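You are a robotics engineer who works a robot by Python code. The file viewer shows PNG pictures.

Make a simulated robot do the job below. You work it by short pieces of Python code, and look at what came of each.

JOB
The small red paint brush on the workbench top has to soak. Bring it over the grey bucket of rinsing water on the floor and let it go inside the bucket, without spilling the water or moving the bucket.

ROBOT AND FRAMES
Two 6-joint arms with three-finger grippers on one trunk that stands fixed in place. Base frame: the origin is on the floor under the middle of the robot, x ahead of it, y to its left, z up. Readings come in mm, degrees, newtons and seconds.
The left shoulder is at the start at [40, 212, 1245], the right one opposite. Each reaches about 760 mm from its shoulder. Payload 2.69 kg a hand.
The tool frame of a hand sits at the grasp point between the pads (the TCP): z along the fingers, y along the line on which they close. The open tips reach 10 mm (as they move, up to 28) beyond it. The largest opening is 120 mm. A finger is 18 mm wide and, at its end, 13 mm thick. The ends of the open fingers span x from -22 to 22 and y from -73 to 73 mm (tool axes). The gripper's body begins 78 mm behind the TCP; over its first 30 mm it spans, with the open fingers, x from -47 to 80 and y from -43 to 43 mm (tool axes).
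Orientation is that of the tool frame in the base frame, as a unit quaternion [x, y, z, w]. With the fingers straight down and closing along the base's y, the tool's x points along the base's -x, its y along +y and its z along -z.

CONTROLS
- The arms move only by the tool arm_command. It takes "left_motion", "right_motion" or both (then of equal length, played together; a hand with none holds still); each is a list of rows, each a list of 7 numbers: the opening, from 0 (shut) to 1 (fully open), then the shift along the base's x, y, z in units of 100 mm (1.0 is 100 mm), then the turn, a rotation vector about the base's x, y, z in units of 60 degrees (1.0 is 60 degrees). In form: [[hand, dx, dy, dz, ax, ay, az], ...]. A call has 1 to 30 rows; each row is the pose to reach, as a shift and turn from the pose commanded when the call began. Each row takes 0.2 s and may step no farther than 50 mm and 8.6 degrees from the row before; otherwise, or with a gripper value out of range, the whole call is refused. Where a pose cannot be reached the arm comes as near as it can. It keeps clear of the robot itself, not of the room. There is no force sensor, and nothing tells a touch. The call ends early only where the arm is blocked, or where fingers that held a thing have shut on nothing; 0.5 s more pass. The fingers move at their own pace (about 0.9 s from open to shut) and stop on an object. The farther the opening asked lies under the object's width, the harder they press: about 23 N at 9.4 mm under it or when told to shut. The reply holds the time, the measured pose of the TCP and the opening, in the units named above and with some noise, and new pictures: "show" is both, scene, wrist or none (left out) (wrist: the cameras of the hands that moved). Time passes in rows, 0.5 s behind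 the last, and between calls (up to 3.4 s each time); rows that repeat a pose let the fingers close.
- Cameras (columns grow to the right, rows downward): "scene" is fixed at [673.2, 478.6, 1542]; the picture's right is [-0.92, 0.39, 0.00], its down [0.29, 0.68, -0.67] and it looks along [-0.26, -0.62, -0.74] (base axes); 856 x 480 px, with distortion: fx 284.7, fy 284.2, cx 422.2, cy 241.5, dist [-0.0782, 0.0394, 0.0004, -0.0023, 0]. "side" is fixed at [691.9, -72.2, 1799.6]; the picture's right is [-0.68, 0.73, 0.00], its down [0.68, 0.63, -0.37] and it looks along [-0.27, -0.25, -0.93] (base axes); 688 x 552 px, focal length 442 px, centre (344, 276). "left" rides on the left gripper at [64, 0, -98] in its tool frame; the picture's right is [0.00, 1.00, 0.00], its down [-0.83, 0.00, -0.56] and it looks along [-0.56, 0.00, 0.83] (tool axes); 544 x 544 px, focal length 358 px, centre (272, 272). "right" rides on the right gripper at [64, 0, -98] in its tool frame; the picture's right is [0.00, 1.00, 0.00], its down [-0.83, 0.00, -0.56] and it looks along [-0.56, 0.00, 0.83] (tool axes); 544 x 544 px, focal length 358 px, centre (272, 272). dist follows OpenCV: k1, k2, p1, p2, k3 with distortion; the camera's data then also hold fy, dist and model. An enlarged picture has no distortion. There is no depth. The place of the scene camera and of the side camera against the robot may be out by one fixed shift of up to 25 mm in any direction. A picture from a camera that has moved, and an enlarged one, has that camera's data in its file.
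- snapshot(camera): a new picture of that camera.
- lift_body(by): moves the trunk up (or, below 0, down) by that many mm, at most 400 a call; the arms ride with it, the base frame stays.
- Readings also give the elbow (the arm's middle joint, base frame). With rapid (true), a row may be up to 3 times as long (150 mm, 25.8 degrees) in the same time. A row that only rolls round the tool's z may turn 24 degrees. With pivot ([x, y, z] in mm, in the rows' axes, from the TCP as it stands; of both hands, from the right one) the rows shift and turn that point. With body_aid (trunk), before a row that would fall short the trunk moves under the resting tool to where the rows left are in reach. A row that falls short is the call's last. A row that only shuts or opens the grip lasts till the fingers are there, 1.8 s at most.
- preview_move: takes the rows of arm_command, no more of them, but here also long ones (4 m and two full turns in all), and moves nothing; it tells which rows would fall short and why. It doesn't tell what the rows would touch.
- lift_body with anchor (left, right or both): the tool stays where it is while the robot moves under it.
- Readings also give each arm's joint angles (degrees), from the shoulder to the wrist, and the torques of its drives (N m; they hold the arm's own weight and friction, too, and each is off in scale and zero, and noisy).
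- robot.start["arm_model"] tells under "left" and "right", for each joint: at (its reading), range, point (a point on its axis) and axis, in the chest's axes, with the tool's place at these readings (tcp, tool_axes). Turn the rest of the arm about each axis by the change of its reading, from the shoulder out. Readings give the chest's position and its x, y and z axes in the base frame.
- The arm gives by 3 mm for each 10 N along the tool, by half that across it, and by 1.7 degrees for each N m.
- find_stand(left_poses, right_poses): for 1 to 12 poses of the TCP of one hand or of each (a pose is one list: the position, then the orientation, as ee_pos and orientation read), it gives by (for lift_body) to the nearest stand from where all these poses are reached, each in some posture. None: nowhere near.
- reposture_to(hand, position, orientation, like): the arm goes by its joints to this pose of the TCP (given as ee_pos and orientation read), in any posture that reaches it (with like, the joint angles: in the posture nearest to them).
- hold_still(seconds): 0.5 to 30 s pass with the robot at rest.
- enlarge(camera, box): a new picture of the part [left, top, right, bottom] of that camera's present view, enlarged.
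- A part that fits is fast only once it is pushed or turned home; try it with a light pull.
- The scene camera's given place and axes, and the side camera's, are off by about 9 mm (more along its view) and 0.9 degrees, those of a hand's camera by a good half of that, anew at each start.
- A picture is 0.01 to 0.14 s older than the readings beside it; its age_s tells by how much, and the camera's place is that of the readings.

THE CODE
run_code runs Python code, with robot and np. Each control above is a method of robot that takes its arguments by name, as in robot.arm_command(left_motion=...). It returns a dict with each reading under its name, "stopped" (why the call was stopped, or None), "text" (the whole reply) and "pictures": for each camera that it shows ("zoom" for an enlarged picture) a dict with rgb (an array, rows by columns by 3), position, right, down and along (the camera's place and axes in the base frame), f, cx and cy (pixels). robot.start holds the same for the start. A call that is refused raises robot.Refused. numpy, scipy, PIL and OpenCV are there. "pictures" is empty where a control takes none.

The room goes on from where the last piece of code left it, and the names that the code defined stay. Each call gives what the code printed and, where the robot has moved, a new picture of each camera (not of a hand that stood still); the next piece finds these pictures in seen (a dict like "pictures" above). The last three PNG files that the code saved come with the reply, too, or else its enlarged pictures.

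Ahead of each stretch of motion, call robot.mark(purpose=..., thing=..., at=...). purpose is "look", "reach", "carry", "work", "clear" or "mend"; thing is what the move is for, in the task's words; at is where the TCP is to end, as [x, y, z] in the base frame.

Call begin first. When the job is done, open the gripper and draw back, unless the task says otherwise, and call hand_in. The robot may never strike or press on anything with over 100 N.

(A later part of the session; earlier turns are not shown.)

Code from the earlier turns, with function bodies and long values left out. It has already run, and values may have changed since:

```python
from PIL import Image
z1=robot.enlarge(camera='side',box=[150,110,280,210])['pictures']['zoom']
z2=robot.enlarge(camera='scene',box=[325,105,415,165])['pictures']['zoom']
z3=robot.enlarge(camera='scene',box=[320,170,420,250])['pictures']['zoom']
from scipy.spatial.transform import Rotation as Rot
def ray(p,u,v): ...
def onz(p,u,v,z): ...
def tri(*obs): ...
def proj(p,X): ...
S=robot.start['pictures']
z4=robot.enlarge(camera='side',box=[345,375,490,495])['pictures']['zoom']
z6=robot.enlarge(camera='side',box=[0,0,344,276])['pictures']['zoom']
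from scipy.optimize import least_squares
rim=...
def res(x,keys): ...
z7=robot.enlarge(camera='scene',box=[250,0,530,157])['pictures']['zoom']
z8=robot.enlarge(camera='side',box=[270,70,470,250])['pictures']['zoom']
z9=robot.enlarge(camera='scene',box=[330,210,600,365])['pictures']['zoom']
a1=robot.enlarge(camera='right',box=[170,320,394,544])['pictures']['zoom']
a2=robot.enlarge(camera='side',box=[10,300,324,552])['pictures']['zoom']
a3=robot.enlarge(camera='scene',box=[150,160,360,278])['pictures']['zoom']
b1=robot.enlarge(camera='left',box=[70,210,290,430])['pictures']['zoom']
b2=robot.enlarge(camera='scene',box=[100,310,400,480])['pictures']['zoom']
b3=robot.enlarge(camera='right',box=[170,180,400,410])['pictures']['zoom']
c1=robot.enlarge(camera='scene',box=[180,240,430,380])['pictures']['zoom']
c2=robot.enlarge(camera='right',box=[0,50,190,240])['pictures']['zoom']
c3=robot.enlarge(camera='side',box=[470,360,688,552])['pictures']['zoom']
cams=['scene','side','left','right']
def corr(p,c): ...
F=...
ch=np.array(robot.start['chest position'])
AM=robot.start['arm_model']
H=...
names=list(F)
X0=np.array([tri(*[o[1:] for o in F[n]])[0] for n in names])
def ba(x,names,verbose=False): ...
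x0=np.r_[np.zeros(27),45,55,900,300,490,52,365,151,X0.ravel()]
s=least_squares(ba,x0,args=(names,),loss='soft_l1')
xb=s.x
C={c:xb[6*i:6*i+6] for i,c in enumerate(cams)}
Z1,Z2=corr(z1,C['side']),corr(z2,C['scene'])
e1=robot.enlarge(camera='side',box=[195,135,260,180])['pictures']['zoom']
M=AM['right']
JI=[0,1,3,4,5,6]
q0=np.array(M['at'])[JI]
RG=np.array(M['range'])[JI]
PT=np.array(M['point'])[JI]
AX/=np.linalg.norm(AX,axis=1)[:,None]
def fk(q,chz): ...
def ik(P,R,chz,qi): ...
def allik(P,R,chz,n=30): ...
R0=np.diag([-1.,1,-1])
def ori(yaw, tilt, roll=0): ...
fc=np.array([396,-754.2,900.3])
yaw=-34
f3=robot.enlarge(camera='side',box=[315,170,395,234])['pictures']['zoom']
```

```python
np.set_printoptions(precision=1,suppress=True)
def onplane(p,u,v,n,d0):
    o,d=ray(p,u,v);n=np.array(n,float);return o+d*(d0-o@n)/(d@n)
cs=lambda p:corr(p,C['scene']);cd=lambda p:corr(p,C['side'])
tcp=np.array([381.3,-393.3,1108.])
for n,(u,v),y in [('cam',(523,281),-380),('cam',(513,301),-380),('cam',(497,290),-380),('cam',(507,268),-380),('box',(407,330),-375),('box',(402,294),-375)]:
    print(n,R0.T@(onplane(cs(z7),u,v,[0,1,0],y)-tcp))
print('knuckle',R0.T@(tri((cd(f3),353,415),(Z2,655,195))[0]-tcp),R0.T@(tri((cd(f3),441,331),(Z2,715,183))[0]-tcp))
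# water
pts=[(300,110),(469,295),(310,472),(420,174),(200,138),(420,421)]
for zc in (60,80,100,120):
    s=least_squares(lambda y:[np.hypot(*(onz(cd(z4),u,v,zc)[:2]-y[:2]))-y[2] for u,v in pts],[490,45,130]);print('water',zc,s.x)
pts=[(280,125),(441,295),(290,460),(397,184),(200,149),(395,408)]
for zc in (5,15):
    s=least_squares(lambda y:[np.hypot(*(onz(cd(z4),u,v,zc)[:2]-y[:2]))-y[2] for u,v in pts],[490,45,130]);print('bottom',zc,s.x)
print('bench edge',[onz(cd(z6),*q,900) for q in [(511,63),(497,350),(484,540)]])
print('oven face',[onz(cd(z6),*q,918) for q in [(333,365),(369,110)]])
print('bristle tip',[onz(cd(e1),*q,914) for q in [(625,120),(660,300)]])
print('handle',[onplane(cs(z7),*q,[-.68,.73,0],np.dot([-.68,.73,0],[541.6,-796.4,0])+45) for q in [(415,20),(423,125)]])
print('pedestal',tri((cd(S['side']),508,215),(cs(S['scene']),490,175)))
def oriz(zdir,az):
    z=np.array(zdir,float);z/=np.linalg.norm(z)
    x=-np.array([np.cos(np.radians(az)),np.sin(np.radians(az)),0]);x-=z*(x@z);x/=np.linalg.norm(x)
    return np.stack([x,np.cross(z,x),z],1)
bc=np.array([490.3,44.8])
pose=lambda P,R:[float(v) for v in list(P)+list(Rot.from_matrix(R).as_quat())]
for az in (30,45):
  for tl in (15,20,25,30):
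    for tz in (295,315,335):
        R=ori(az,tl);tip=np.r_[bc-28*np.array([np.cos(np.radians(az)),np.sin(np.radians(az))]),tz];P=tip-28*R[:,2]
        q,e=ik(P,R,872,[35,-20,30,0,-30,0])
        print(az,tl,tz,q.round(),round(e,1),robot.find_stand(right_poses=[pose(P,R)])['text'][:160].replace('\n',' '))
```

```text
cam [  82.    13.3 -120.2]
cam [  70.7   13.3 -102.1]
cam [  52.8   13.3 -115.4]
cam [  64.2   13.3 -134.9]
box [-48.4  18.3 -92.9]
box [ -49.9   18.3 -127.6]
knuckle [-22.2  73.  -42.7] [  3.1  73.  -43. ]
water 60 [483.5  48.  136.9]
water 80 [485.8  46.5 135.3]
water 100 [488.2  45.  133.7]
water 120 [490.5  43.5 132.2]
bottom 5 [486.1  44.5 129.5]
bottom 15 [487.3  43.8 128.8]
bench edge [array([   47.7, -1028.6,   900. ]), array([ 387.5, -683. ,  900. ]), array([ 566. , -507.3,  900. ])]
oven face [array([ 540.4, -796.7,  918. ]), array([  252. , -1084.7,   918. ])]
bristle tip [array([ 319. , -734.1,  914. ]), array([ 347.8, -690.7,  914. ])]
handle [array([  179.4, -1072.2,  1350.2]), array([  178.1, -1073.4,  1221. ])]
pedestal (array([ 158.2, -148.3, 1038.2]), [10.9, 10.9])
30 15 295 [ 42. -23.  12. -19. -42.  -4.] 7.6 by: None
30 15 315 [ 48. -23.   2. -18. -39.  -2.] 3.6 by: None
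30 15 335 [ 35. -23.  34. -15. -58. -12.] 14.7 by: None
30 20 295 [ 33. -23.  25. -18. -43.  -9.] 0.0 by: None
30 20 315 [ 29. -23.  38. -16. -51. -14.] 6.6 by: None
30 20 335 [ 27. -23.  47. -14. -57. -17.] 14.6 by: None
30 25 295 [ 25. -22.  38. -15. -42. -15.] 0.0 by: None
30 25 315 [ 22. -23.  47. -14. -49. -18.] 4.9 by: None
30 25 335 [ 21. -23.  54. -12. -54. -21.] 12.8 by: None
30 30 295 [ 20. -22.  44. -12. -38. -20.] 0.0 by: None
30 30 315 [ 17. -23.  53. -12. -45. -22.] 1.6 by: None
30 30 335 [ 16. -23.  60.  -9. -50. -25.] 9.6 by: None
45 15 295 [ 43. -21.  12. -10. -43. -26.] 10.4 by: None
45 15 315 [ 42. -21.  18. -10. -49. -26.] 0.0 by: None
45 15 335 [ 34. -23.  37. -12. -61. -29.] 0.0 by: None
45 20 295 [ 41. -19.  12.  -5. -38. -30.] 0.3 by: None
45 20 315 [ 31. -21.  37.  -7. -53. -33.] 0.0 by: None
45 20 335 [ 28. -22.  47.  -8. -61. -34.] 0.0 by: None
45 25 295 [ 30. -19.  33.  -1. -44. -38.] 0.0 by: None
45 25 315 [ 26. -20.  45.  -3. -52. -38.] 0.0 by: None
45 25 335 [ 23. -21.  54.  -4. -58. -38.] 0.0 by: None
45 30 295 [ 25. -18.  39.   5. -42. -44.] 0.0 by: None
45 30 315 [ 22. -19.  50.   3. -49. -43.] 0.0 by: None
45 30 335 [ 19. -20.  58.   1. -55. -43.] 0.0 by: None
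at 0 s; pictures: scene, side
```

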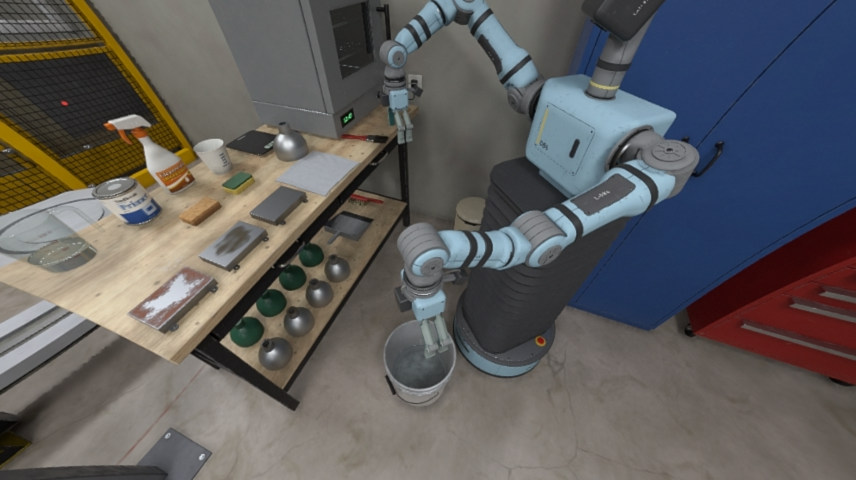

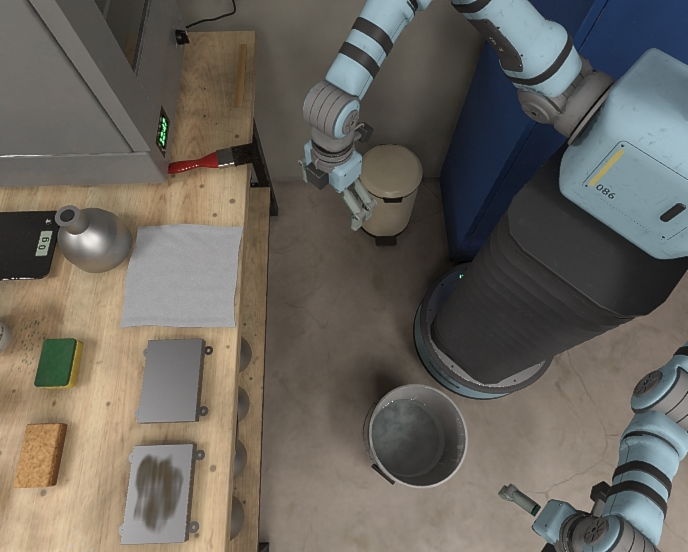

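```python
import time
def rowto(P,R,P0,Rc,op=1.0):
    return [float(op)]+[float(v) for v in (np.array(P)-P0)/100]+[float(v) for v in Rot.from_matrix(R@Rc.T).as_rotvec()/np.radians(60)]
t=time.time()
R=ori(45,22);P=np.r_[bc-[20,20],315+372]-28*R[:,2]
print(robot.preview_move(right_motion=[rowto(P,R,tcp,R0)])['text'])
for q1 in (25,35,45,60):
    for q2 in (-20,-15,-10,-5,0):
        P,R,_=fk([q1,q2,35,0,-45,-30],1100)
        print(q1,q2,P,robot.find_stand(right_poses=[pose(P,R)])['text'][:100].replace('\n',' '))
print(time.time()-t)
for tilt in (32,33,34,36):
    R=ori(yaw,tilt);tip=fc+[0,0,1+22*np.sin(np.radians(tilt))]+3*np.array([.829,-.559,0]);P=tip-28*R[:,2]
    print(tilt,robot.find_stand(right_poses=[pose(P,R)])['text'])
```

```text
right hand would fall short: row 1 (row 1: joint 2 at its end (1 is at the shoulder); short by 513.0 mm and 45.0 degrees; no clear posture reaches the last pose from here; with body_aid the robot looks for a place from which the rows are in reach)
25 -20 [421.1  34.6 529.3] by: None
25 -15 [429.1 -25.5 512.2] by: None
25 -10 [434.9 -86.9 499.9] by: None
25 -5 [ 438.4 -149.4  492.4] by: None
25 0 [ 439.5 -212.3  490. ] by: -300.0
35 -20 [514.5  34.6 604.1] by: None
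35 -15 [525.3 -25.5 588.6] by: None
35 -10 [533.1 -86.9 577.5] by: -200.0
35 -5 [ 537.8 -149.4  570.8] by: -300.0
35 0 [ 539.4 -212.3  568.5] by: -300.0
45 -20 [593.4  34.6 694. ] by: None
45 -15 [606.8 -25.5 680.6] by: -200.0
45 -10 [616.4 -86.9 671. ] by: -300.0
45 -5 [ 622.2 -149.4  665.2] by: -300.0
45 0 [ 624.1 -212.3  663.3] by: -300.0
60 -20 [679.6  34.6 851. ] by: None
60 -15 [696.  -25.4 841.5] by: None
60 -10 [707.8 -86.9 834.7] by: None
60 -5 [ 714.9 -149.3  830.6] by: None
60 0 [ 717.3 -212.2  829.3] by: None
2.707828998565674
32 by: None
33 by: None
34 by: None
36 by: None
at 0 s; pictures: scene, side
```

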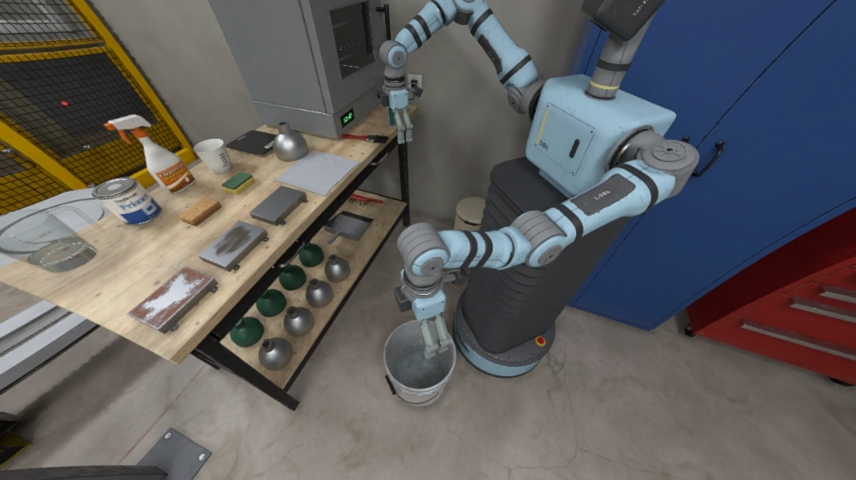

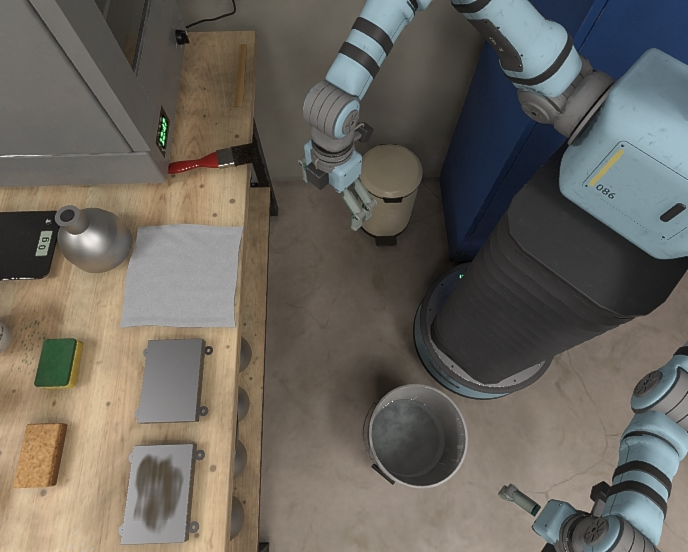

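```python
def pv(P,R): return robot.preview_move(right_motion=[rowto(P,R,tcp,R0)])['text']
for tilt in (32,33,34,36):
    R=ori(yaw,tilt);tip=fc+[0,0,1+22*np.sin(np.radians(tilt))]+3*np.array([.829,-.559,0]);P=tip-28*R[:,2]
    for dz in (100,150):
        print(tilt,dz,pv(P+[0,0,dz],R))
for q1 in (20,25,30,35,45):
    for q2 in (-22,-18,-15,-10,-5):
        P,R,_=fk([q1,q2,30,0,-45,-30],1244)
        print(q1,q2,P,pv(P,R).split('degrees;')[-1][:100])
```

```text
32 100 right hand would fall short: row 1 (row 1: joint 4 at its end (1 is at the shoulder); short by 13.0 mm and 1.0 degrees; another posture of the arm reaches the last pose; with body_aid the robot looks for a place from which the rows are in reach)
32 150 every row is in reach
33 100 right hand would fall short: row 1 (row 1: joint 4 at its end (1 is at the shoulder); short by 8.0 mm and 1.0 degrees; another posture of the arm reaches the last pose; with body_aid the robot looks for a place from which the rows are in reach)
33 150 every row is in reach
34 100 right hand would fall short: row 1 (row 1: joint 4 at its end (1 is at the shoulder); short by 5.0 mm and 1.0 degrees; another posture of the arm reaches the last pose; with body_aid the robot looks for a place from which the rows are in reach)
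34 150 every row is in reach
36 100 every row is in reach
36 150 every row is in reach
20 -22 [333.1  60.  633.5]  no clear posture reaches the last pose from here; with body_aid the robot looks for a place from wh
20 -18 [339.   12.3 617.3]  no clear posture reaches the last pose from here; with body_aid the robot looks for a place from wh
20 -15 [342.7 -24.2 607.1]  no clear posture reaches the last pose from here; with body_aid the robot looks for a place from wh
20 -10 [347.4 -86.1 594.2]  another posture of the arm reaches the last pose; with body_aid the robot looks for a place from wh
20 -5 [ 350.2 -148.9  586.5]  another posture of the arm reaches the last pose; with body_aid the robot looks for a place from wh
25 -22 [385.2  60.  661.4]  no clear posture reaches the last pose from here; with body_aid the robot looks for a place from wh
25 -18 [392.5  12.3 645.7]  no clear posture reaches the last pose from here; with body_aid the robot looks for a place from wh
25 -15 [397.1 -24.2 635.9]  no clear posture reaches the last pose from here; with body_aid the robot looks for a place from wh
25 -10 [402.9 -86.1 623.5]  another posture of the arm reaches the last pose; with body_aid the robot looks for a place from wh
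25 -5 [ 406.4 -148.9  616. ]  another posture of the arm reaches the last pose; with body_aid the robot looks for a place from wh
30 -22 [434.6  60.  693.7]  no clear posture reaches the last pose from here; with body_aid the robot looks for a place from wh
30 -18 [443.3  12.3 678.6]  no clear posture reaches the last pose from here; with body_aid the robot looks for a place from wh
30 -15 [448.7 -24.2 669.3]  no clear posture reaches the last pose from here; with body_aid the robot looks for a place from wh
30 -10 [455.6 -86.1 657.4]  another posture of the arm reaches the last pose; with body_aid the robot looks for a place from wh
30 -5 [ 459.7 -148.9  650.3]  another posture of the arm reaches the last pose; with body_aid the robot looks for a place from wh
35 -22 [481.1  60.  730.1]  no clear posture reaches the last pose from here; with body_aid the robot looks for a place from wh
35 -18 [491.1  12.3 715.9]  no clear posture reaches the last pose from here; with body_aid the robot looks for a place from wh
35 -15 [497.3 -24.2 707.1]  another posture of the arm reaches the last pose; with body_aid the robot looks for a place from wh
35 -10 [505.1 -86.1 695.9]  another posture of the arm reaches the last pose; with body_aid the robot looks for a place from wh
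35 -5 [ 509.9 -148.9  689.1]  another posture of the arm reaches the last pose; with body_aid the robot looks for a place from wh
45 -22 [563.7  60.  814.5]  no clear posture reaches the last pose from here; with body_aid the robot looks for a place from wh
45 -18 [575.9  12.3 802.2]  no clear posture reaches the last pose from here; with body_aid the robot looks for a place from wh
45 -15 [583.6 -24.2 794.6]  another posture of the arm reaches the last pose; with body_aid the robot looks for a place from wh
45 -10 [593.3 -86.1 784.9]  another posture of the arm reaches the last pose; with body_aid the robot looks for a place from wh
45 -5 [ 599.1 -148.9  779.1]  another posture of the arm reaches the last pose; with body_aid the robot looks for a place from wh
at 0 s; pictures: scene, side
```

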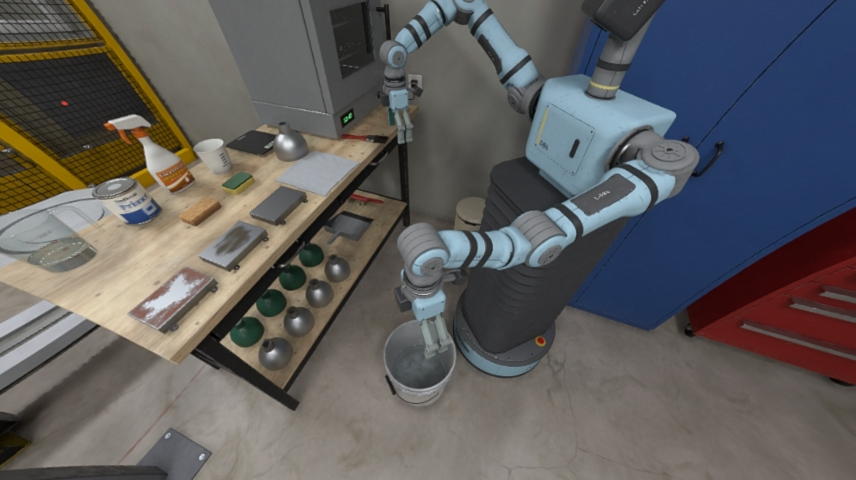

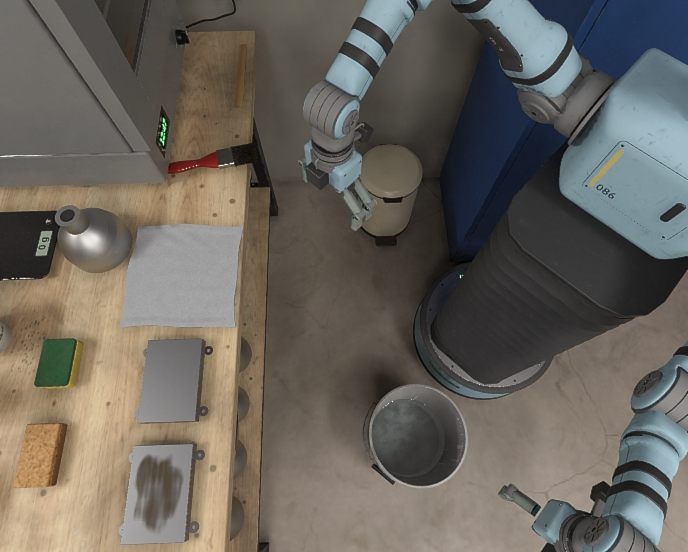

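```python
for q3 in (25,45):
  for q1 in (25,30,35,40):
    lo,hi=-20,-9
    for _ in range(5):
        m=(lo+hi)/2;P,R,_=fk([q1,m,q3,20,-45,-50],1244)
        if 'no clear' in pv(P,R): lo=m
        else: hi=m
    print(q3,q1,round(hi,1),end=' | ')
print()
tilt=33.5;ub=np.array([.829,-.559,0]);vb=np.array([.559,.829,0])
Rg=ori(yaw,tilt);Pg=fc+[0,0,1+22*np.sin(np.radians(tilt))]+3*ub-27.6*Rg[:,2]
print('grasp',Pg,ik(Pg,Rg,1130,[58,66,31,41,-73,-20]))
nf=np.array([-.707,.707,0]);of=np.array([540.4,-796.7,0])
def box(x,y,z,n=5): return np.array([[a,b,c] for a in np.linspace(*x,n) for b in np.linspace(*y,n) for c in np.linspace(*z,n)])
def hand(op):
    ext=28-60*(1-np.sqrt(1-((op/2-17)/60)**2));h=op/2
    return np.vstack([box((-48,40),(-43,43),(-130,-78)),box((53,83),(-15,15),(-135,-100),4),box((-22,22),(h,h+13),(ext-50,ext),3),box((-9,9),(-h-13,-h),(ext-50,ext),3),
      box((-23,23),(h,h+22),(ext-62,ext-44),3),box((-10,10),(-h-22,-h),(ext-62,ext-44),3),box((-42,42),(-42,42),(-260,-130))])
Ppre=Pg+[0,0,45]-22*ub+[0,0,114]
qpre,e=ik(Ppre,Rg,1244,[58,66,31,41,-73,-20]);print(Ppre,qpre,e)
for s in np.linspace(0,1,11):
    P,R,J=fk(q0+(qpre-q0)*s,1244);W=hand(120)@R.T+P
    print(round(s,1),P,np.round(R[:,2],2),'oven',((W-of)@nf).min().round(),'low',W[:,2].min().round(),'elbow',J[2])
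# brush in tool frame
bw=np.array([fc+u*ub+v*vb+[0,0,z] for u,w in [(-76,26),(-18,24),(18,24),(60,9),(110,13),(148,6)] for v in (-w,w) for z in (0,16)])
bt=(bw-Pg)@Rg
def wall(W):
    r=np.hypot(*(W[:,:2]-bc).T);z=W[:,2];ri=129+15*np.clip(z,0,366)/366
    dr=np.maximum(ri-r,r-153)
    return np.where(z>366,np.hypot(np.maximum(dr,0),z-366),dr).min()
for az in (45,55,65,75):
  for tl in (24,28,32):
    for tz in (305,320):
        R=ori(az,tl);tip=np.r_[bc-33*np.array([np.cos(np.radians(az)),np.sin(np.radians(az))]),tz];P=tip-28*R[:,2]
        q,e=ik(P,R,872,[35,-20,30,0,-30,0]);B=bt@R.T+P
        print(az,tl,tz,q,round(e,1),'hand',wall(hand(80)@R.T+P).round(),'brush',wall(B).round(),B[:,2].min().round(),B[:,2].max().round(),'no clear' not in pv(P+[0,0,372],R))
```

```text
25 25 -11.8 | 25 30 -13.5 | 25 35 -14.8 | 25 40 -16.2 | 45 25 -11.8 | 45 30 -13.5 | 45 35 -15.2 | 45 40 -19.3 | 
grasp [ 385.9 -747.4  936.5] (array([ 56.2,  65.9,  31.2,  42.6, -72. , -19.9]), np.float64(2.2662018469095228e-11))
[ 367.6 -735.1 1095.5] [ 44.6  73.6  47.7  53.5 -79.6  -9.7] 1.1151205793041524e-11
0.0 [ 381.2 -393.5 1108.4] [ 0. -0. -1.] oven 333.0 low 1099.0 elbow [ 166.5 -395.1 1437.2]
0.1 [ 399.4 -445.2 1145.2] [ 0.2 -0.1 -1. ] oven 289.0 low 1128.0 elbow [ 134.1 -420.9 1429.4]
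0.2 [ 406.3 -498.9 1178.1] [ 0.3 -0.1 -0.9] oven 248.0 low 1155.0 elbow [ 105.  -443.7 1414. ]
0.3 [ 403.1 -552.4 1203.5] [ 0.4 -0.2 -0.9] oven 215.0 low 1176.0 elbow [  81.1 -463.3 1392.2]
0.4 [ 392.5 -603.5 1218.4] [ 0.5 -0.2 -0.8] oven 191.0 low 1188.0 elbow [  63.6 -479.4 1365.5]
0.5 [ 377.9 -649.7 1221.1] [ 0.5 -0.3 -0.8] oven 174.0 low 1189.0 elbow [  53.6 -491.7 1335.4]
0.6 [ 363.3 -688.5 1211.4] [ 0.5 -0.3 -0.8] oven 162.0 low 1180.0 elbow [  51.7 -500.2 1304.1]
0.7 [ 352.5 -717.7 1190.5] [ 0.5 -0.4 -0.8] oven 154.0 low 1161.0 elbow [  57.8 -504.6 1273.5]
0.8 [ 348.6 -735.7 1161.5] [ 0.5 -0.4 -0.8] oven 148.0 low 1135.0 elbow [  71.6 -504.9 1245.5]
0.9 [ 353.5 -741.6 1128.3] [ 0.5 -0.3 -0.8] oven 143.0 low 1105.0 elbow [  92.2 -501.1 1222. ]
1.0 [ 367.6 -735.1 1095.5] [ 0.5 -0.3 -0.8] oven 139.0 low 1075.0 elbow [ 118.3 -493.3 1204.6]
45 24 305 [ 26.7 -19.3  41.2  -3.  -50.1 -37.4] 0.0 hand 24.0 brush 25.0 268.0 321.0 False
45 24 320 [ 24.5 -20.1  48.6  -3.9 -55.4 -37.8] 0.0 hand 38.0 brush 26.0 283.0 336.0 False
45 28 305 [ 23.2 -18.4  45.8   1.4 -48.2 -41.5] 0.0 hand 18.0 brush 25.0 278.0 316.0 False
45 28 320 [ 21.2 -19.2  52.6   0.3 -53.1 -41.4] 0.0 hand 31.0 brush 26.0 293.0 331.0 False
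45 32 305 [ 20.3 -17.3  48.7   6.6 -45.6 -45.9] 0.0 hand 13.0 brush 26.0 288.0 310.0 False
45 32 320 [ 18.4 -18.1  55.3   5.1 -50.4 -45.2] 0.0 hand 26.0 brush 26.0 303.0 325.0 True
55 24 305 [ 32.1 -16.8  33.2   4.4 -50.  -50.3] 0.0 hand 24.0 brush 25.0 268.0 321.0 False
55 24 320 [ 29.  -17.6  42.5   2.9 -56.3 -49.8] 0.0 hand 38.0 brush 26.0 283.0 336.0 False
55 28 305 [ 28.5 -15.7  38.2   9.6 -49.4 -54.7] 0.0 hand 18.0 brush 25.0 278.0 316.0 False
55 28 320 [ 26.  -16.3  46.4   7.9 -55.  -53.6] 0.0 hand 31.0 brush 26.0 293.0 331.0 False
55 32 305 [ 26.  -14.4  41.   15.5 -47.8 -59.4] 0.0 hand 13.0 brush 26.0 288.0 310.0 False
55 32 320 [ 23.6 -15.   48.8  13.5 -53.1 -57.6] 0.0 hand 26.0 brush 26.0 303.0 325.0 False
65 24 305 [ 43.5 -14.7  12.   13.3 -43.3 -64.7] 2.2 hand 24.0 brush 25.0 268.0 321.0 False
65 24 320 [ 36.2 -15.3  30.5   9.4 -54.8 -61.8] 0.0 hand 38.0 brush 26.0 283.0 336.0 True
65 28 305 [ 39.5 -13.3  18.5  18.9 -44.9 -69.7] 0.0 hand 18.0 brush 25.0 278.0 316.0 True
65 28 320 [ 33.2 -13.9  34.8  14.9 -54.7 -65.9] 0.0 hand 31.0 brush 26.0 293.0 331.0 True
65 32 305 [ 36.1 -11.9  23.4  24.9 -45.7 -74.6] 0.0 hand 13.0 brush 26.0 288.0 310.0 True
65 32 320 [ 31.1 -12.4  37.   20.9 -53.8 -70.3] 0.0 hand 26.0 brush 26.0 303.0 325.0 True
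75 24 305 [ 44.8 -13.6  12.   16.3 -47.5 -76.1] 15.1 hand 24.0 brush 25.0 268.0 321.0 True
75 24 320 [ 46.2 -13.7  12.   16.2 -49.5 -75.3] 6.9 hand 38.0 brush 26.0 283.0 336.0 True
75 28 305 [ 43.9 -12.   12.   23.3 -46.7 -81.9] 13.7 hand 18.0 brush 25.0 278.0 316.0 True
75 28 320 [ 45.4 -12.1  12.   23.  -48.6 -81. ] 5.3 hand 31.0 brush 26.0 293.0 331.0 True
75 32 305 [ 43.  -10.5  12.   30.4 -46.2 -87.9] 13.6 hand 13.0 brush 26.0 288.0 310.0 True
75 32 320 [ 44.4 -10.6  12.   30.  -48.  -86.9] 5.0 hand 26.0 brush 26.0 303.0 325.0 True
at 0 s; pictures: scene, side
```

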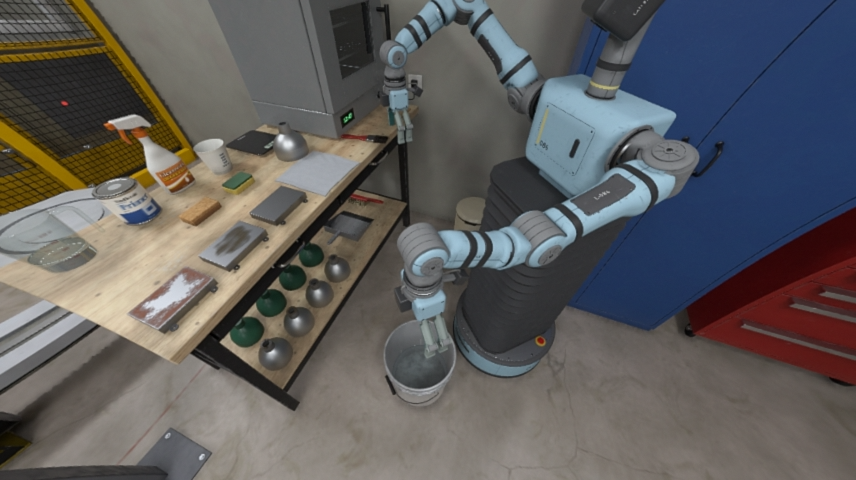

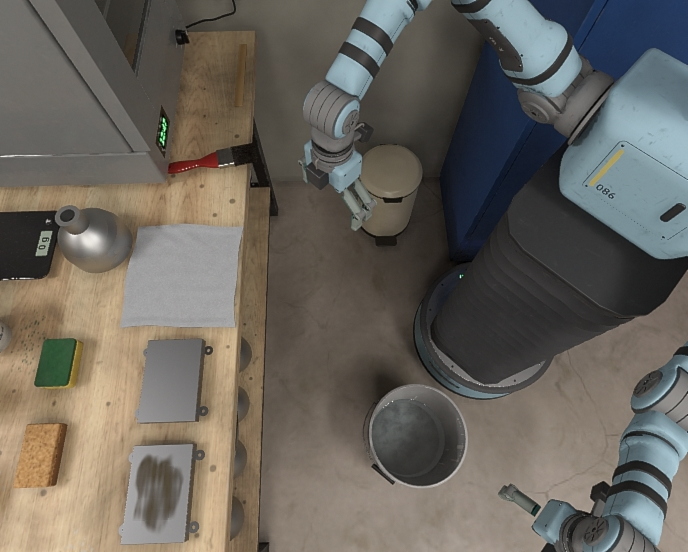

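```python
robot.mark(purpose='reach',thing='small red paint brush',at=[float(v) for v in Pg])
like=[float(v) for v in np.insert(qpre,2,0)]
pp=pose(Ppre,Rg)
r=robot.reposture_to(hand='right',position=pp[:3],orientation=pp[3:],like=like)
print(r['text'])
```

```text
time_s: 2.2
left_ee_pos: [552.5, 212.6, 1015.9]
left_orientation: [0.001, 1.0, 0.001, 0.0]
left_opening: 119.9
left_joint angles: [68.5, -0.1, 0.0, 45.9, -0.1, -114.4, 0.0]
left_joint torques: [22.42, 1.15, 0.08, 4.61, -0.15, -0.15, 0.19]
left_elbow: [321.5, 211.0, 1160.7]
right_ee_pos: [367.2, -735.2, 1094.4]
right_orientation: [0.278, 0.916, -0.082, 0.277]
right_opening: 120.2
right_joint angles: [44.8, 73.6, 0.0, 47.4, 53.8, -79.5, -10.2]
right_joint torques: [5.88, 12.11, 0.65, 5.3, 0.01, 0.89, 0.04]
right_elbow: [120.0, -492.7, 1205.7]
trunk travel left (down, up): [-372.0, 126.0]
chest position: [0.3, -0.5, 1243.5]
chest axes: [[1.0, 0.0003, 0.0001], [-0.0003, 1.0, 0.0003], [-0.0001, -0.0003, 1.0]]
at 2 s; pictures: scene, right, side
```

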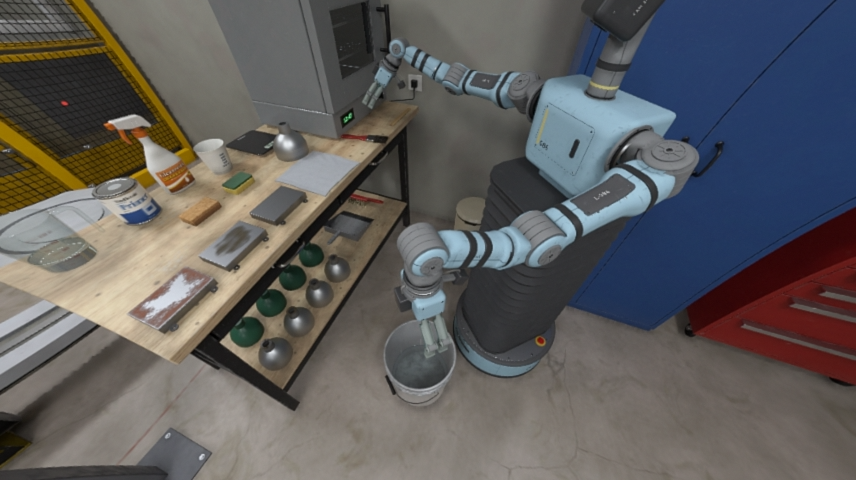

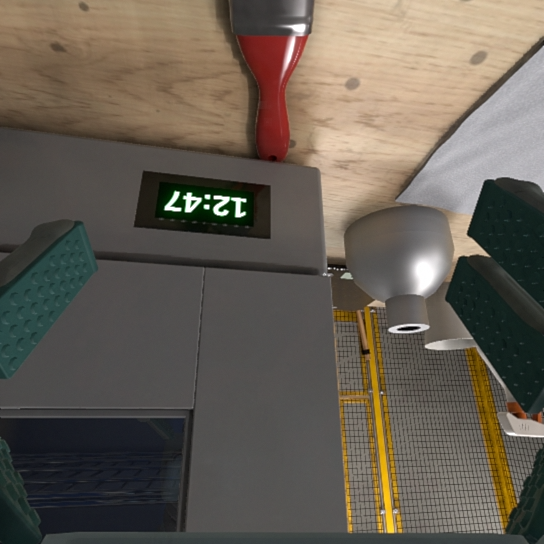

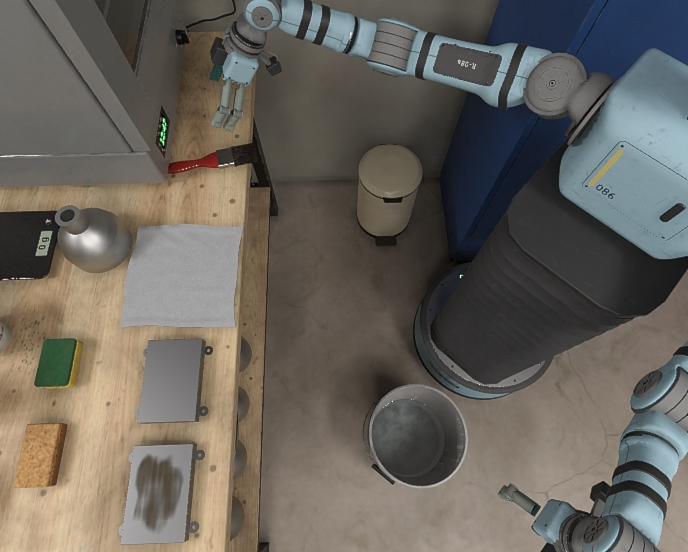

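```python
h1=seen['right'];r1=r
g1=robot.enlarge(camera='scene',box=[335,30,445,150])['pictures']['zoom']
g2=robot.enlarge(camera='side',box=[165,0,315,180])['pictures']['zoom']
Image.fromarray(g1['rgb']).save('g1.png');Image.fromarray(g2['rgb']).save('g2.png')
Xb=dict(zip(names,xb[35:].reshape(-1,3)))
print([ (n,proj(corr(h1,C['right']),Xb[n])[0]) for n in ('Tk2','Tk3','Tk4','Tk5','Tk6')])
r2=robot.lift_body(by=-114);print(r2['text'])
```

```text
[('Tk2', array([350.6,  85.5])), ('Tk3', array([468.4,  -9.7])), ('Tk4', array([289.3, 144.8])), ('Tk5', array([83.3,  9.5])), ('Tk6', array([57.3, 49.3]))]
time_s: 4.2
left_ee_pos: [551.8, 212.4, 903.1]
left_orientation: [0.001, 1.0, 0.0, 0.0]
left_opening: 119.9
left_joint angles: [68.6, 0.0, 0.0, 45.7, -0.1, -114.3, 0.0]
left_joint torques: [21.63, 1.26, 0.14, 5.24, -0.13, -0.09, 0.19]
left_elbow: [321.3, 213.7, 1050.2]
right_ee_pos: [367.7, -735.5, 981.8]
right_orientation: [0.278, 0.916, -0.083, 0.277]
right_opening: 120.2
right_joint angles: [44.6, 73.6, 0.0, 47.5, 53.8, -79.4, -10.1]
right_joint torques: [6.13, 11.81, 0.58, 5.1, 0.12, 0.89, 0.04]
right_elbow: [115.9, -491.4, 1094.4]
trunk travel left (down, up): [-258.0, 240.0]
chest position: [-0.5, 0.2, 1130.8]
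chest axes: [[1.0, 0.0, 0.0001], [0.0, 1.0, 0.0001], [-0.0001, -0.0001, 1.0]]
at 4 s; pictures: scene, right, left, side, g1.png, g2.png
```

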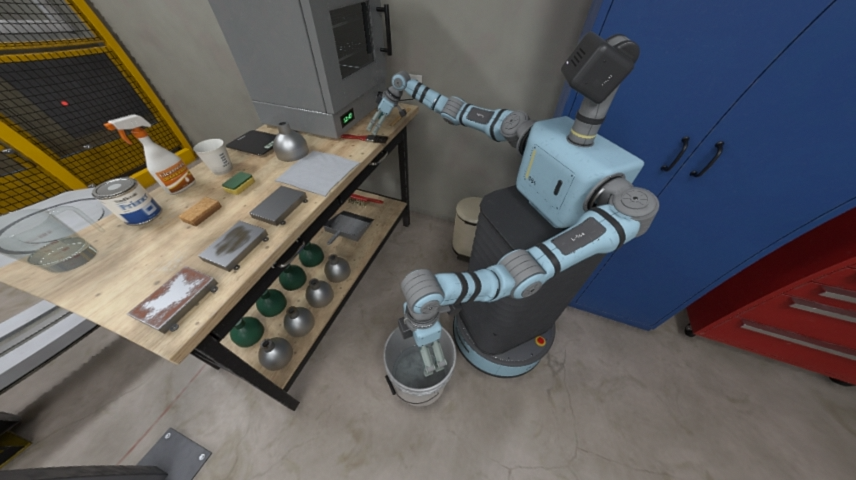

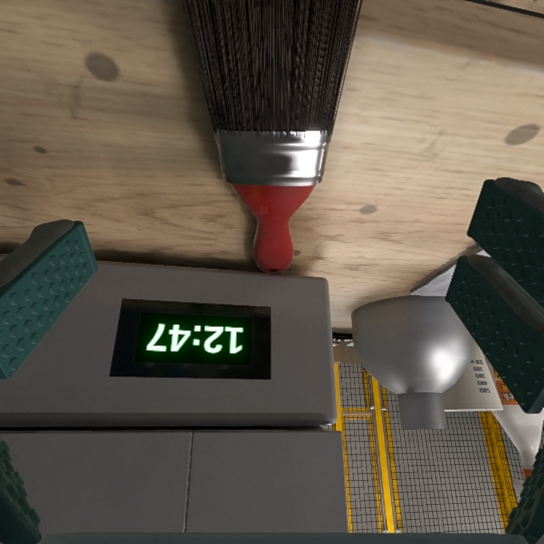

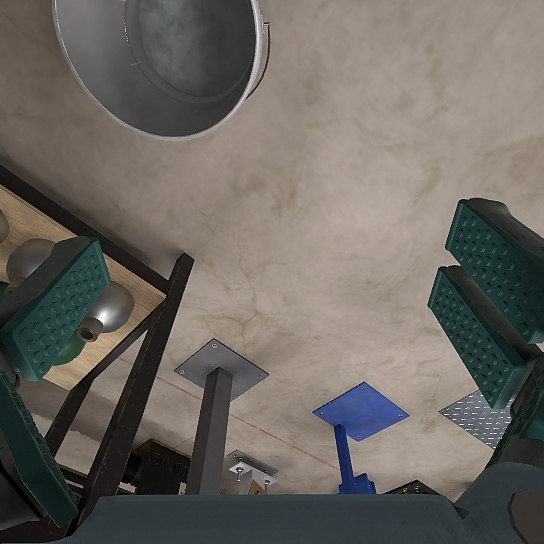

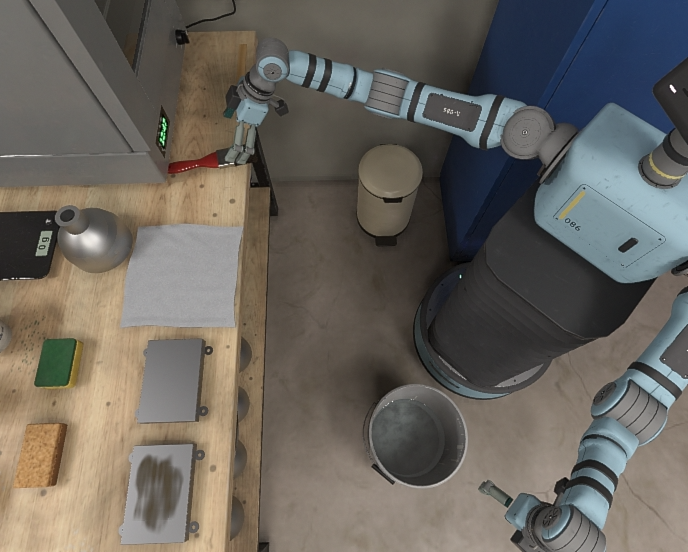

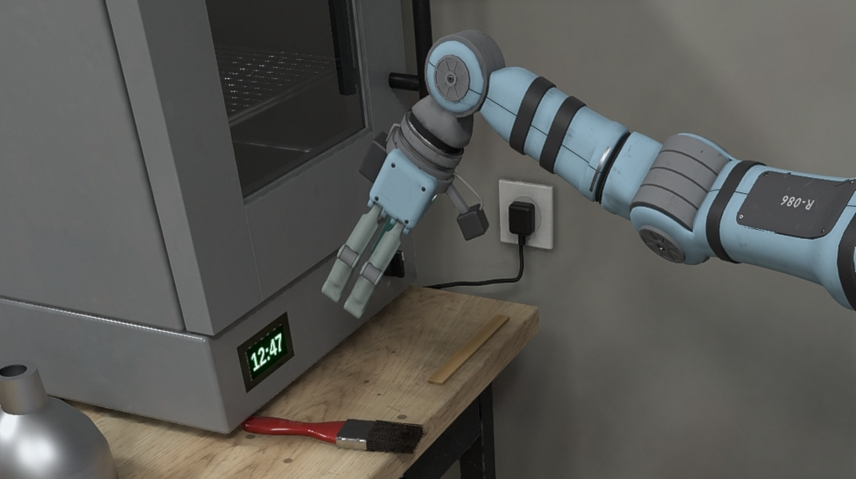

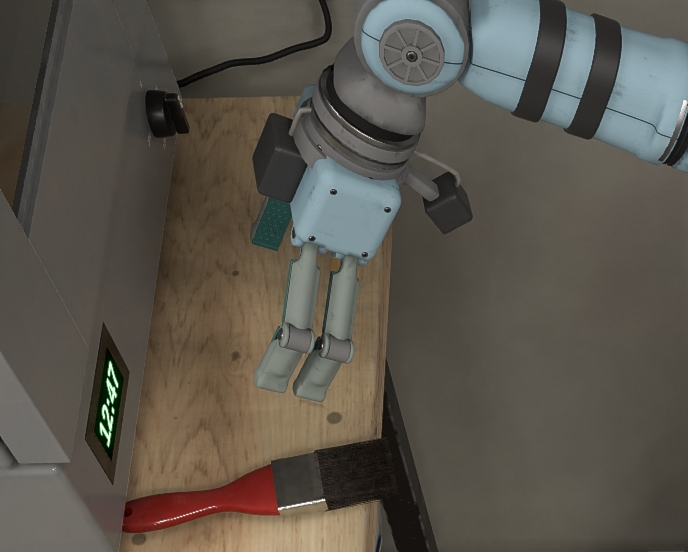

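```python
h2=seen['right'];l2=seen['left']
g3=robot.enlarge(camera='scene',box=[335,92,425,152])['pictures']['zoom']
g4=robot.enlarge(camera='side',box=[180,85,305,195])['pictures']['zoom']
g5=robot.enlarge(camera='right',box=[364,160,544,340])['pictures']['zoom']
```

```text
at 4 s; pictures: 181_zoom.png, 182_zoom.png, 183_zoom.png
```

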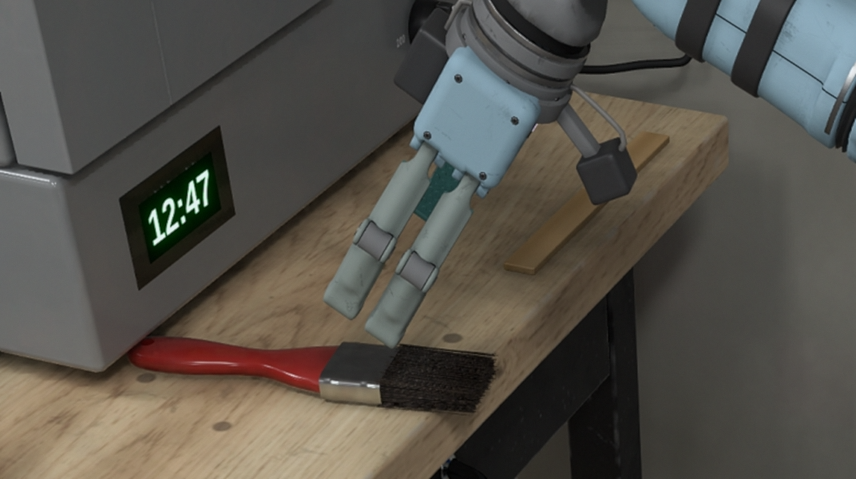

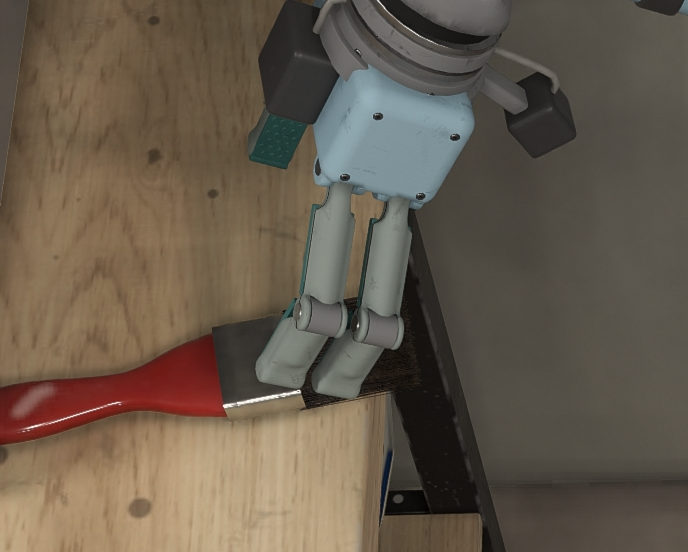

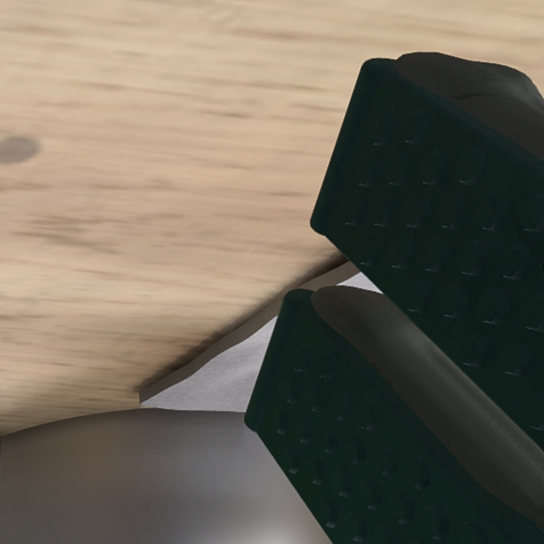

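```python
F['Tk1']+=[('right',h2,102,67)]
F['Tk2']+=[('right',h1,352,83),('right',h2,368,209)]
F['Tk3']+=[('right',h2,521.5,134)]
F['Tk5']+=[('right',h1,85,6.5),('right',h2,40,149.5)]
F['Tk6']+=[('right',h1,58,46),('right',h2,14,182)]
F['Tk11']=[('right',h1,478.5,58),('scene',z2,281,406)]
F['o1']=[('right',h1,270,238),('right',h2,270,379),('scene',g3,119,198)]
F['o2']=[('right',h1,135,227),('right',h2,110,376),('scene',g3,219,124)]
F['o3']=[('right',h1,270,185),('right',h2,270.5,306),('scene',g3,138,290)]
F['o4']=[('right',h1,143,171),('right',h2,122,299),('scene',g3,235,213)]
F['l1']+=[('left',l2,88,335)]
names=list(F)
X0=np.array([tri(*[(corr(o[1],C[o[0]]),o[2],o[3]) for o in F[n]])[0] for n in names])
T0=(np.array([381.3,-393.3,1108.]),R0)
T1=(np.array(r1['right_ee_pos']),Rot.from_quat(r1['right_orientation']).as_matrix())
T2=(np.array(r2['right_ee_pos']),Rot.from_quat(r2['right_orientation']).as_matrix())
# tool-fixed features: 4 palm screws (symmetric), pad corners
scr=[('scene',g3,T2,[(458,78),(515,120.5),(427,135.5),(482,177)]),('side',g4,T2,[(378,117),(455,137),(344.5,177),(420,196)]),
     ('side',g2,T1,[(333,191.5),(388,209.5),(312,239),None]),('side',f3,T0,[(260,46),(383,47),(260,160),None])]
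pad=[('right',g5,T2,(364,58),(22,60,10)),('right',g5,T2,(309,228),(4,60,10)),('right',g5,T2,(286,290),(-4,60,10)),('right',g5,T2,(243,424),(-22,60,10)),
     ('right',h2,T2,(83,221),(9,-60,10)),('right',h2,T2,(98,269),(-9,-60,10))]
def ba2(x,verbose=False):
    r=list(ba(x[6:],names,verbose));Cc={c:x[6+6*i:12+6*i] for i,c in enumerate(cams)}
    a,y,za,zb,dz,dy=x[:6]
    for c,p,(P,R),pts in scr:
        for t,uv in zip([(-a,y,za),(a,y,za),(-a,y,zb),(a,y,zb)],pts):
            if uv: 
                e=proj(corr(p,Cc[c]),P+R@t)[0]-uv;r+=list(e/1.5)
                if verbose: print('scr',c,e)
    for c,p,(P,R),uv,t in pad:
        t=np.array(t,float)+[0,np.sign(t[1])*dy,dz]
        e=proj(corr(p,Cc[c]),P+R@t)[0]-uv;r+=list(e/(1.5*p['f']/358))
        if verbose: print('pad',e*358/p['f'])
    return np.r_[r,dz/1,dy/0.7]
s=least_squares(ba2,np.r_[20,40,-120,-88,0,0,xb[:35],X0.ravel()],loss='soft_l1');ba2(s.x,True)
xb2=s.x[6:];C={c:xb2[6*i:6*i+6] for i,c in enumerate(cams)}
print(s.x[:6],C,xb2[24:35],s.cost)
cr=lambda p:corr(p,C['right'])
for n,a,b in [('ferrule near handle',(363,304),(398,275)),('ferrule near bristle',(444,291),(458,280)),('ferrule far handle',(352,224),(419,240)),('ferrule far bristle',(428,208),(477,243)),('hole',(104,313),(224,240))]:
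    print(n,*tri((cd(z1),*a),(cs(z2),*b)))
print('top mid',tri((cr(h1),272,35.5),(cr(h2),272,185.5)))
for uv in [(215,131),(331,134),(223,178),(322,180),(273,269)]:
    w=onz(cr(h2),*uv,913);print(uv,w,(w-fc)@ub,(w-fc)@vb)
```

```text
hub scene [ 1.7 -1.2]
hub side [ 0.5 -0. ]
hub scene [ 0.  -0.1]
hub side [-0.3  1. ]
hub scene [ 0.3 -0.9]
hub side [-1.3  1. ]
scr scene [1.6 1.8]
scr scene [-0.5  0.5]
scr scene [1.4 1.1]
scr scene [ 0.4 -0.6]
scr side [ 0.3 -0.2]
scr side [-1.6  0.1]
scr side [0.7 0.7]
scr side [-1.2  0.2]
scr side [2.1 0.7]
scr side [-0.2  0.1]
scr side [ 1.5 -0.2]
scr side [-0.6  0.8]
scr side [   2.6 -113.6]
scr side [-0.9 -0. ]
pad [-0.1  0.7]
pad [-0.3 -0.4]
pad [0.1 0.6]
pad [ 0.  -0.7]
pad [-0.3  0.4]
pad [0.4 0.6]
[  16.6   41.  -126.8  -90.7    0.4    0.3] {'scene': array([  5.2, -23.3,  12.6,  -0.3,   0.1,  -0.1]), 'side': array([ -4.3, -13.3,   1. ,  -0.1,  -0.2,  -0.3]), 'left': array([ 0.2,  0.3,  0.8, -0.1, -0. ,  0.1]), 'right': array([-0.9,  1.8, 10. ,  0.1, -0.4,  0.3])} [ -8.8 -13.3   4.9  35.8  45.9 898.2 241.8 490.6  45.8 362.6 151.5] 108.04933722681953
ferrule near handle [ 423.4 -746.6  913.2] [0.1, 0.1]
ferrule near bristle [ 393.7 -723.6  915.1] [0.4, 0.4]
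ferrule far handle [ 398.9 -784.4  912.7] [1.2, 1.2]
ferrule far bristle [ 369.  -764.4  914.2] [0.8, 0.8]
hole [ 507.7 -829.6  912.3] [0.3, 0.3]
top mid (array([ 413.1, -767.2,  912.9]), [0.4, 0.4])
(215, 131) [ 368.2 -766.2  913. ] -16.37625980770443 -25.4950415218983
(331, 134) [ 397.  -726.5  913. ] -14.61304672719394 23.496914870430334
(223, 178) [ 393.9 -784.3  913. ] 15.036416766456204 -26.102757284062037
(322, 180) [ 423.1 -743.9  913. ] 16.724006633043334 23.70310732341496
(273, 269) [ 504. -828.  913.] 130.73912650664815 -0.7820539736961255
at 4 s; pictures: none, as the robot has not moved
```

```python
scr[3]=('side',f3,T0,[(260,46),None,(260,160),(383,47)])
s=least_squares(ba2,s.x,loss='soft_l1');xb2=s.x[6:];C={c:xb2[6*i:6*i+6] for i,c in enumerate(cams)}
print(s.x[:6],xb2[24:35],s.cost,np.sqrt(np.diag(np.linalg.inv(s.jac.T@s.jac)))[35:41])
zt=float(np.clip(xb2[29],898,900))
fc2=fc-1.0*vb+1.0*ub;fc2[2]=zt
Pg=fc2+[0,0,1.3+22*np.sin(np.radians(tilt))]+4*ub-27.6*Rg[:,2]
Pc=Ppre-[0,0,114];Rc=Rg
print(Pg,ik(Pg,Rg,1130,qpre))
rows=[]
for a,b,op in [(.25,.12,100),(.6,.38,82),(.87,.68,70),(1,.9,64),(1,1,64)]:
    P=Pc+(Pg-Pc)*[a,a,b];rows.append(rowto(P,Rg,Pc,Rc,op/120))
t=robot.preview_move(right_motion=rows)['text'];print(t)
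if 'every row' in t:
    robot.mark(purpose='reach',thing='small red paint brush',at=[float(v) for v in Pg])
    r3=robot.arm_command(right_motion=rows);print(r3['text']);Pc=Pg.copy()
    k1=robot.enlarge(camera='scene',box=[345,118,405,152])['pictures']['zoom']
    k2=robot.enlarge(camera='side',box=[185,115,270,183])['pictures']['zoom']
    k3=robot.enlarge(camera='right',box=[130,150,410,430])['pictures']['zoom']
```

```text
[  17.    41.9 -127.7  -91.4    0.3    0.4] [ -8.7 -12.7   4.3  36.1  46.  898.3 242.1 490.4  45.4 362.2 151.4] 29.649148971218903 [0.8 3.3 1.6 1.3 3.5 0.7]
[ 387.  -749.3  934.8] (array([ 59.4,  65.1,  28. ,  40.4, -71.1, -21.8]), np.float64(9.814864497683469e-13))
every row is in reach
time_s: 5.4
left_ee_pos: [553.1, 211.4, 902.4]
left_orientation: [0.001, 1.0, 0.001, 0.0]
left_opening: 119.9
left_joint angles: [68.5, 0.0, 0.0, 45.8, -0.1, -114.3, 0.0]
left_joint torques: [22.64, 1.62, 0.19, 4.7, -0.16, -0.1, 0.19]
left_elbow: [321.3, 213.7, 1050.2]
right_ee_pos: [388.4, -748.7, 934.8]
right_orientation: [0.28, 0.916, -0.085, 0.276]
right_opening: 63.4
right_joint angles: [59.0, 65.1, 0.0, 28.3, 40.5, -71.1, -21.6]
right_joint torques: [7.24, 9.1, 0.46, 6.27, 0.25, 0.86, 0.01]
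right_elbow: [162.0, -475.4, 1089.5]
right joints allow a turn about the tool's z of: [190.0, -150.0]
trunk travel left (down, up): [-258.0, 240.0]
chest position: [-0.1, -0.1, 1130.8]
chest axes: [[1.0, 0.0, -0.0003], [0.0, 1.0, 0.0003], [0.0003, -0.0003, 1.0]]
at 5 s; pictures: scene, right, side, 186_zoom.png, 187_zoom.png, 188_zoom.png
```

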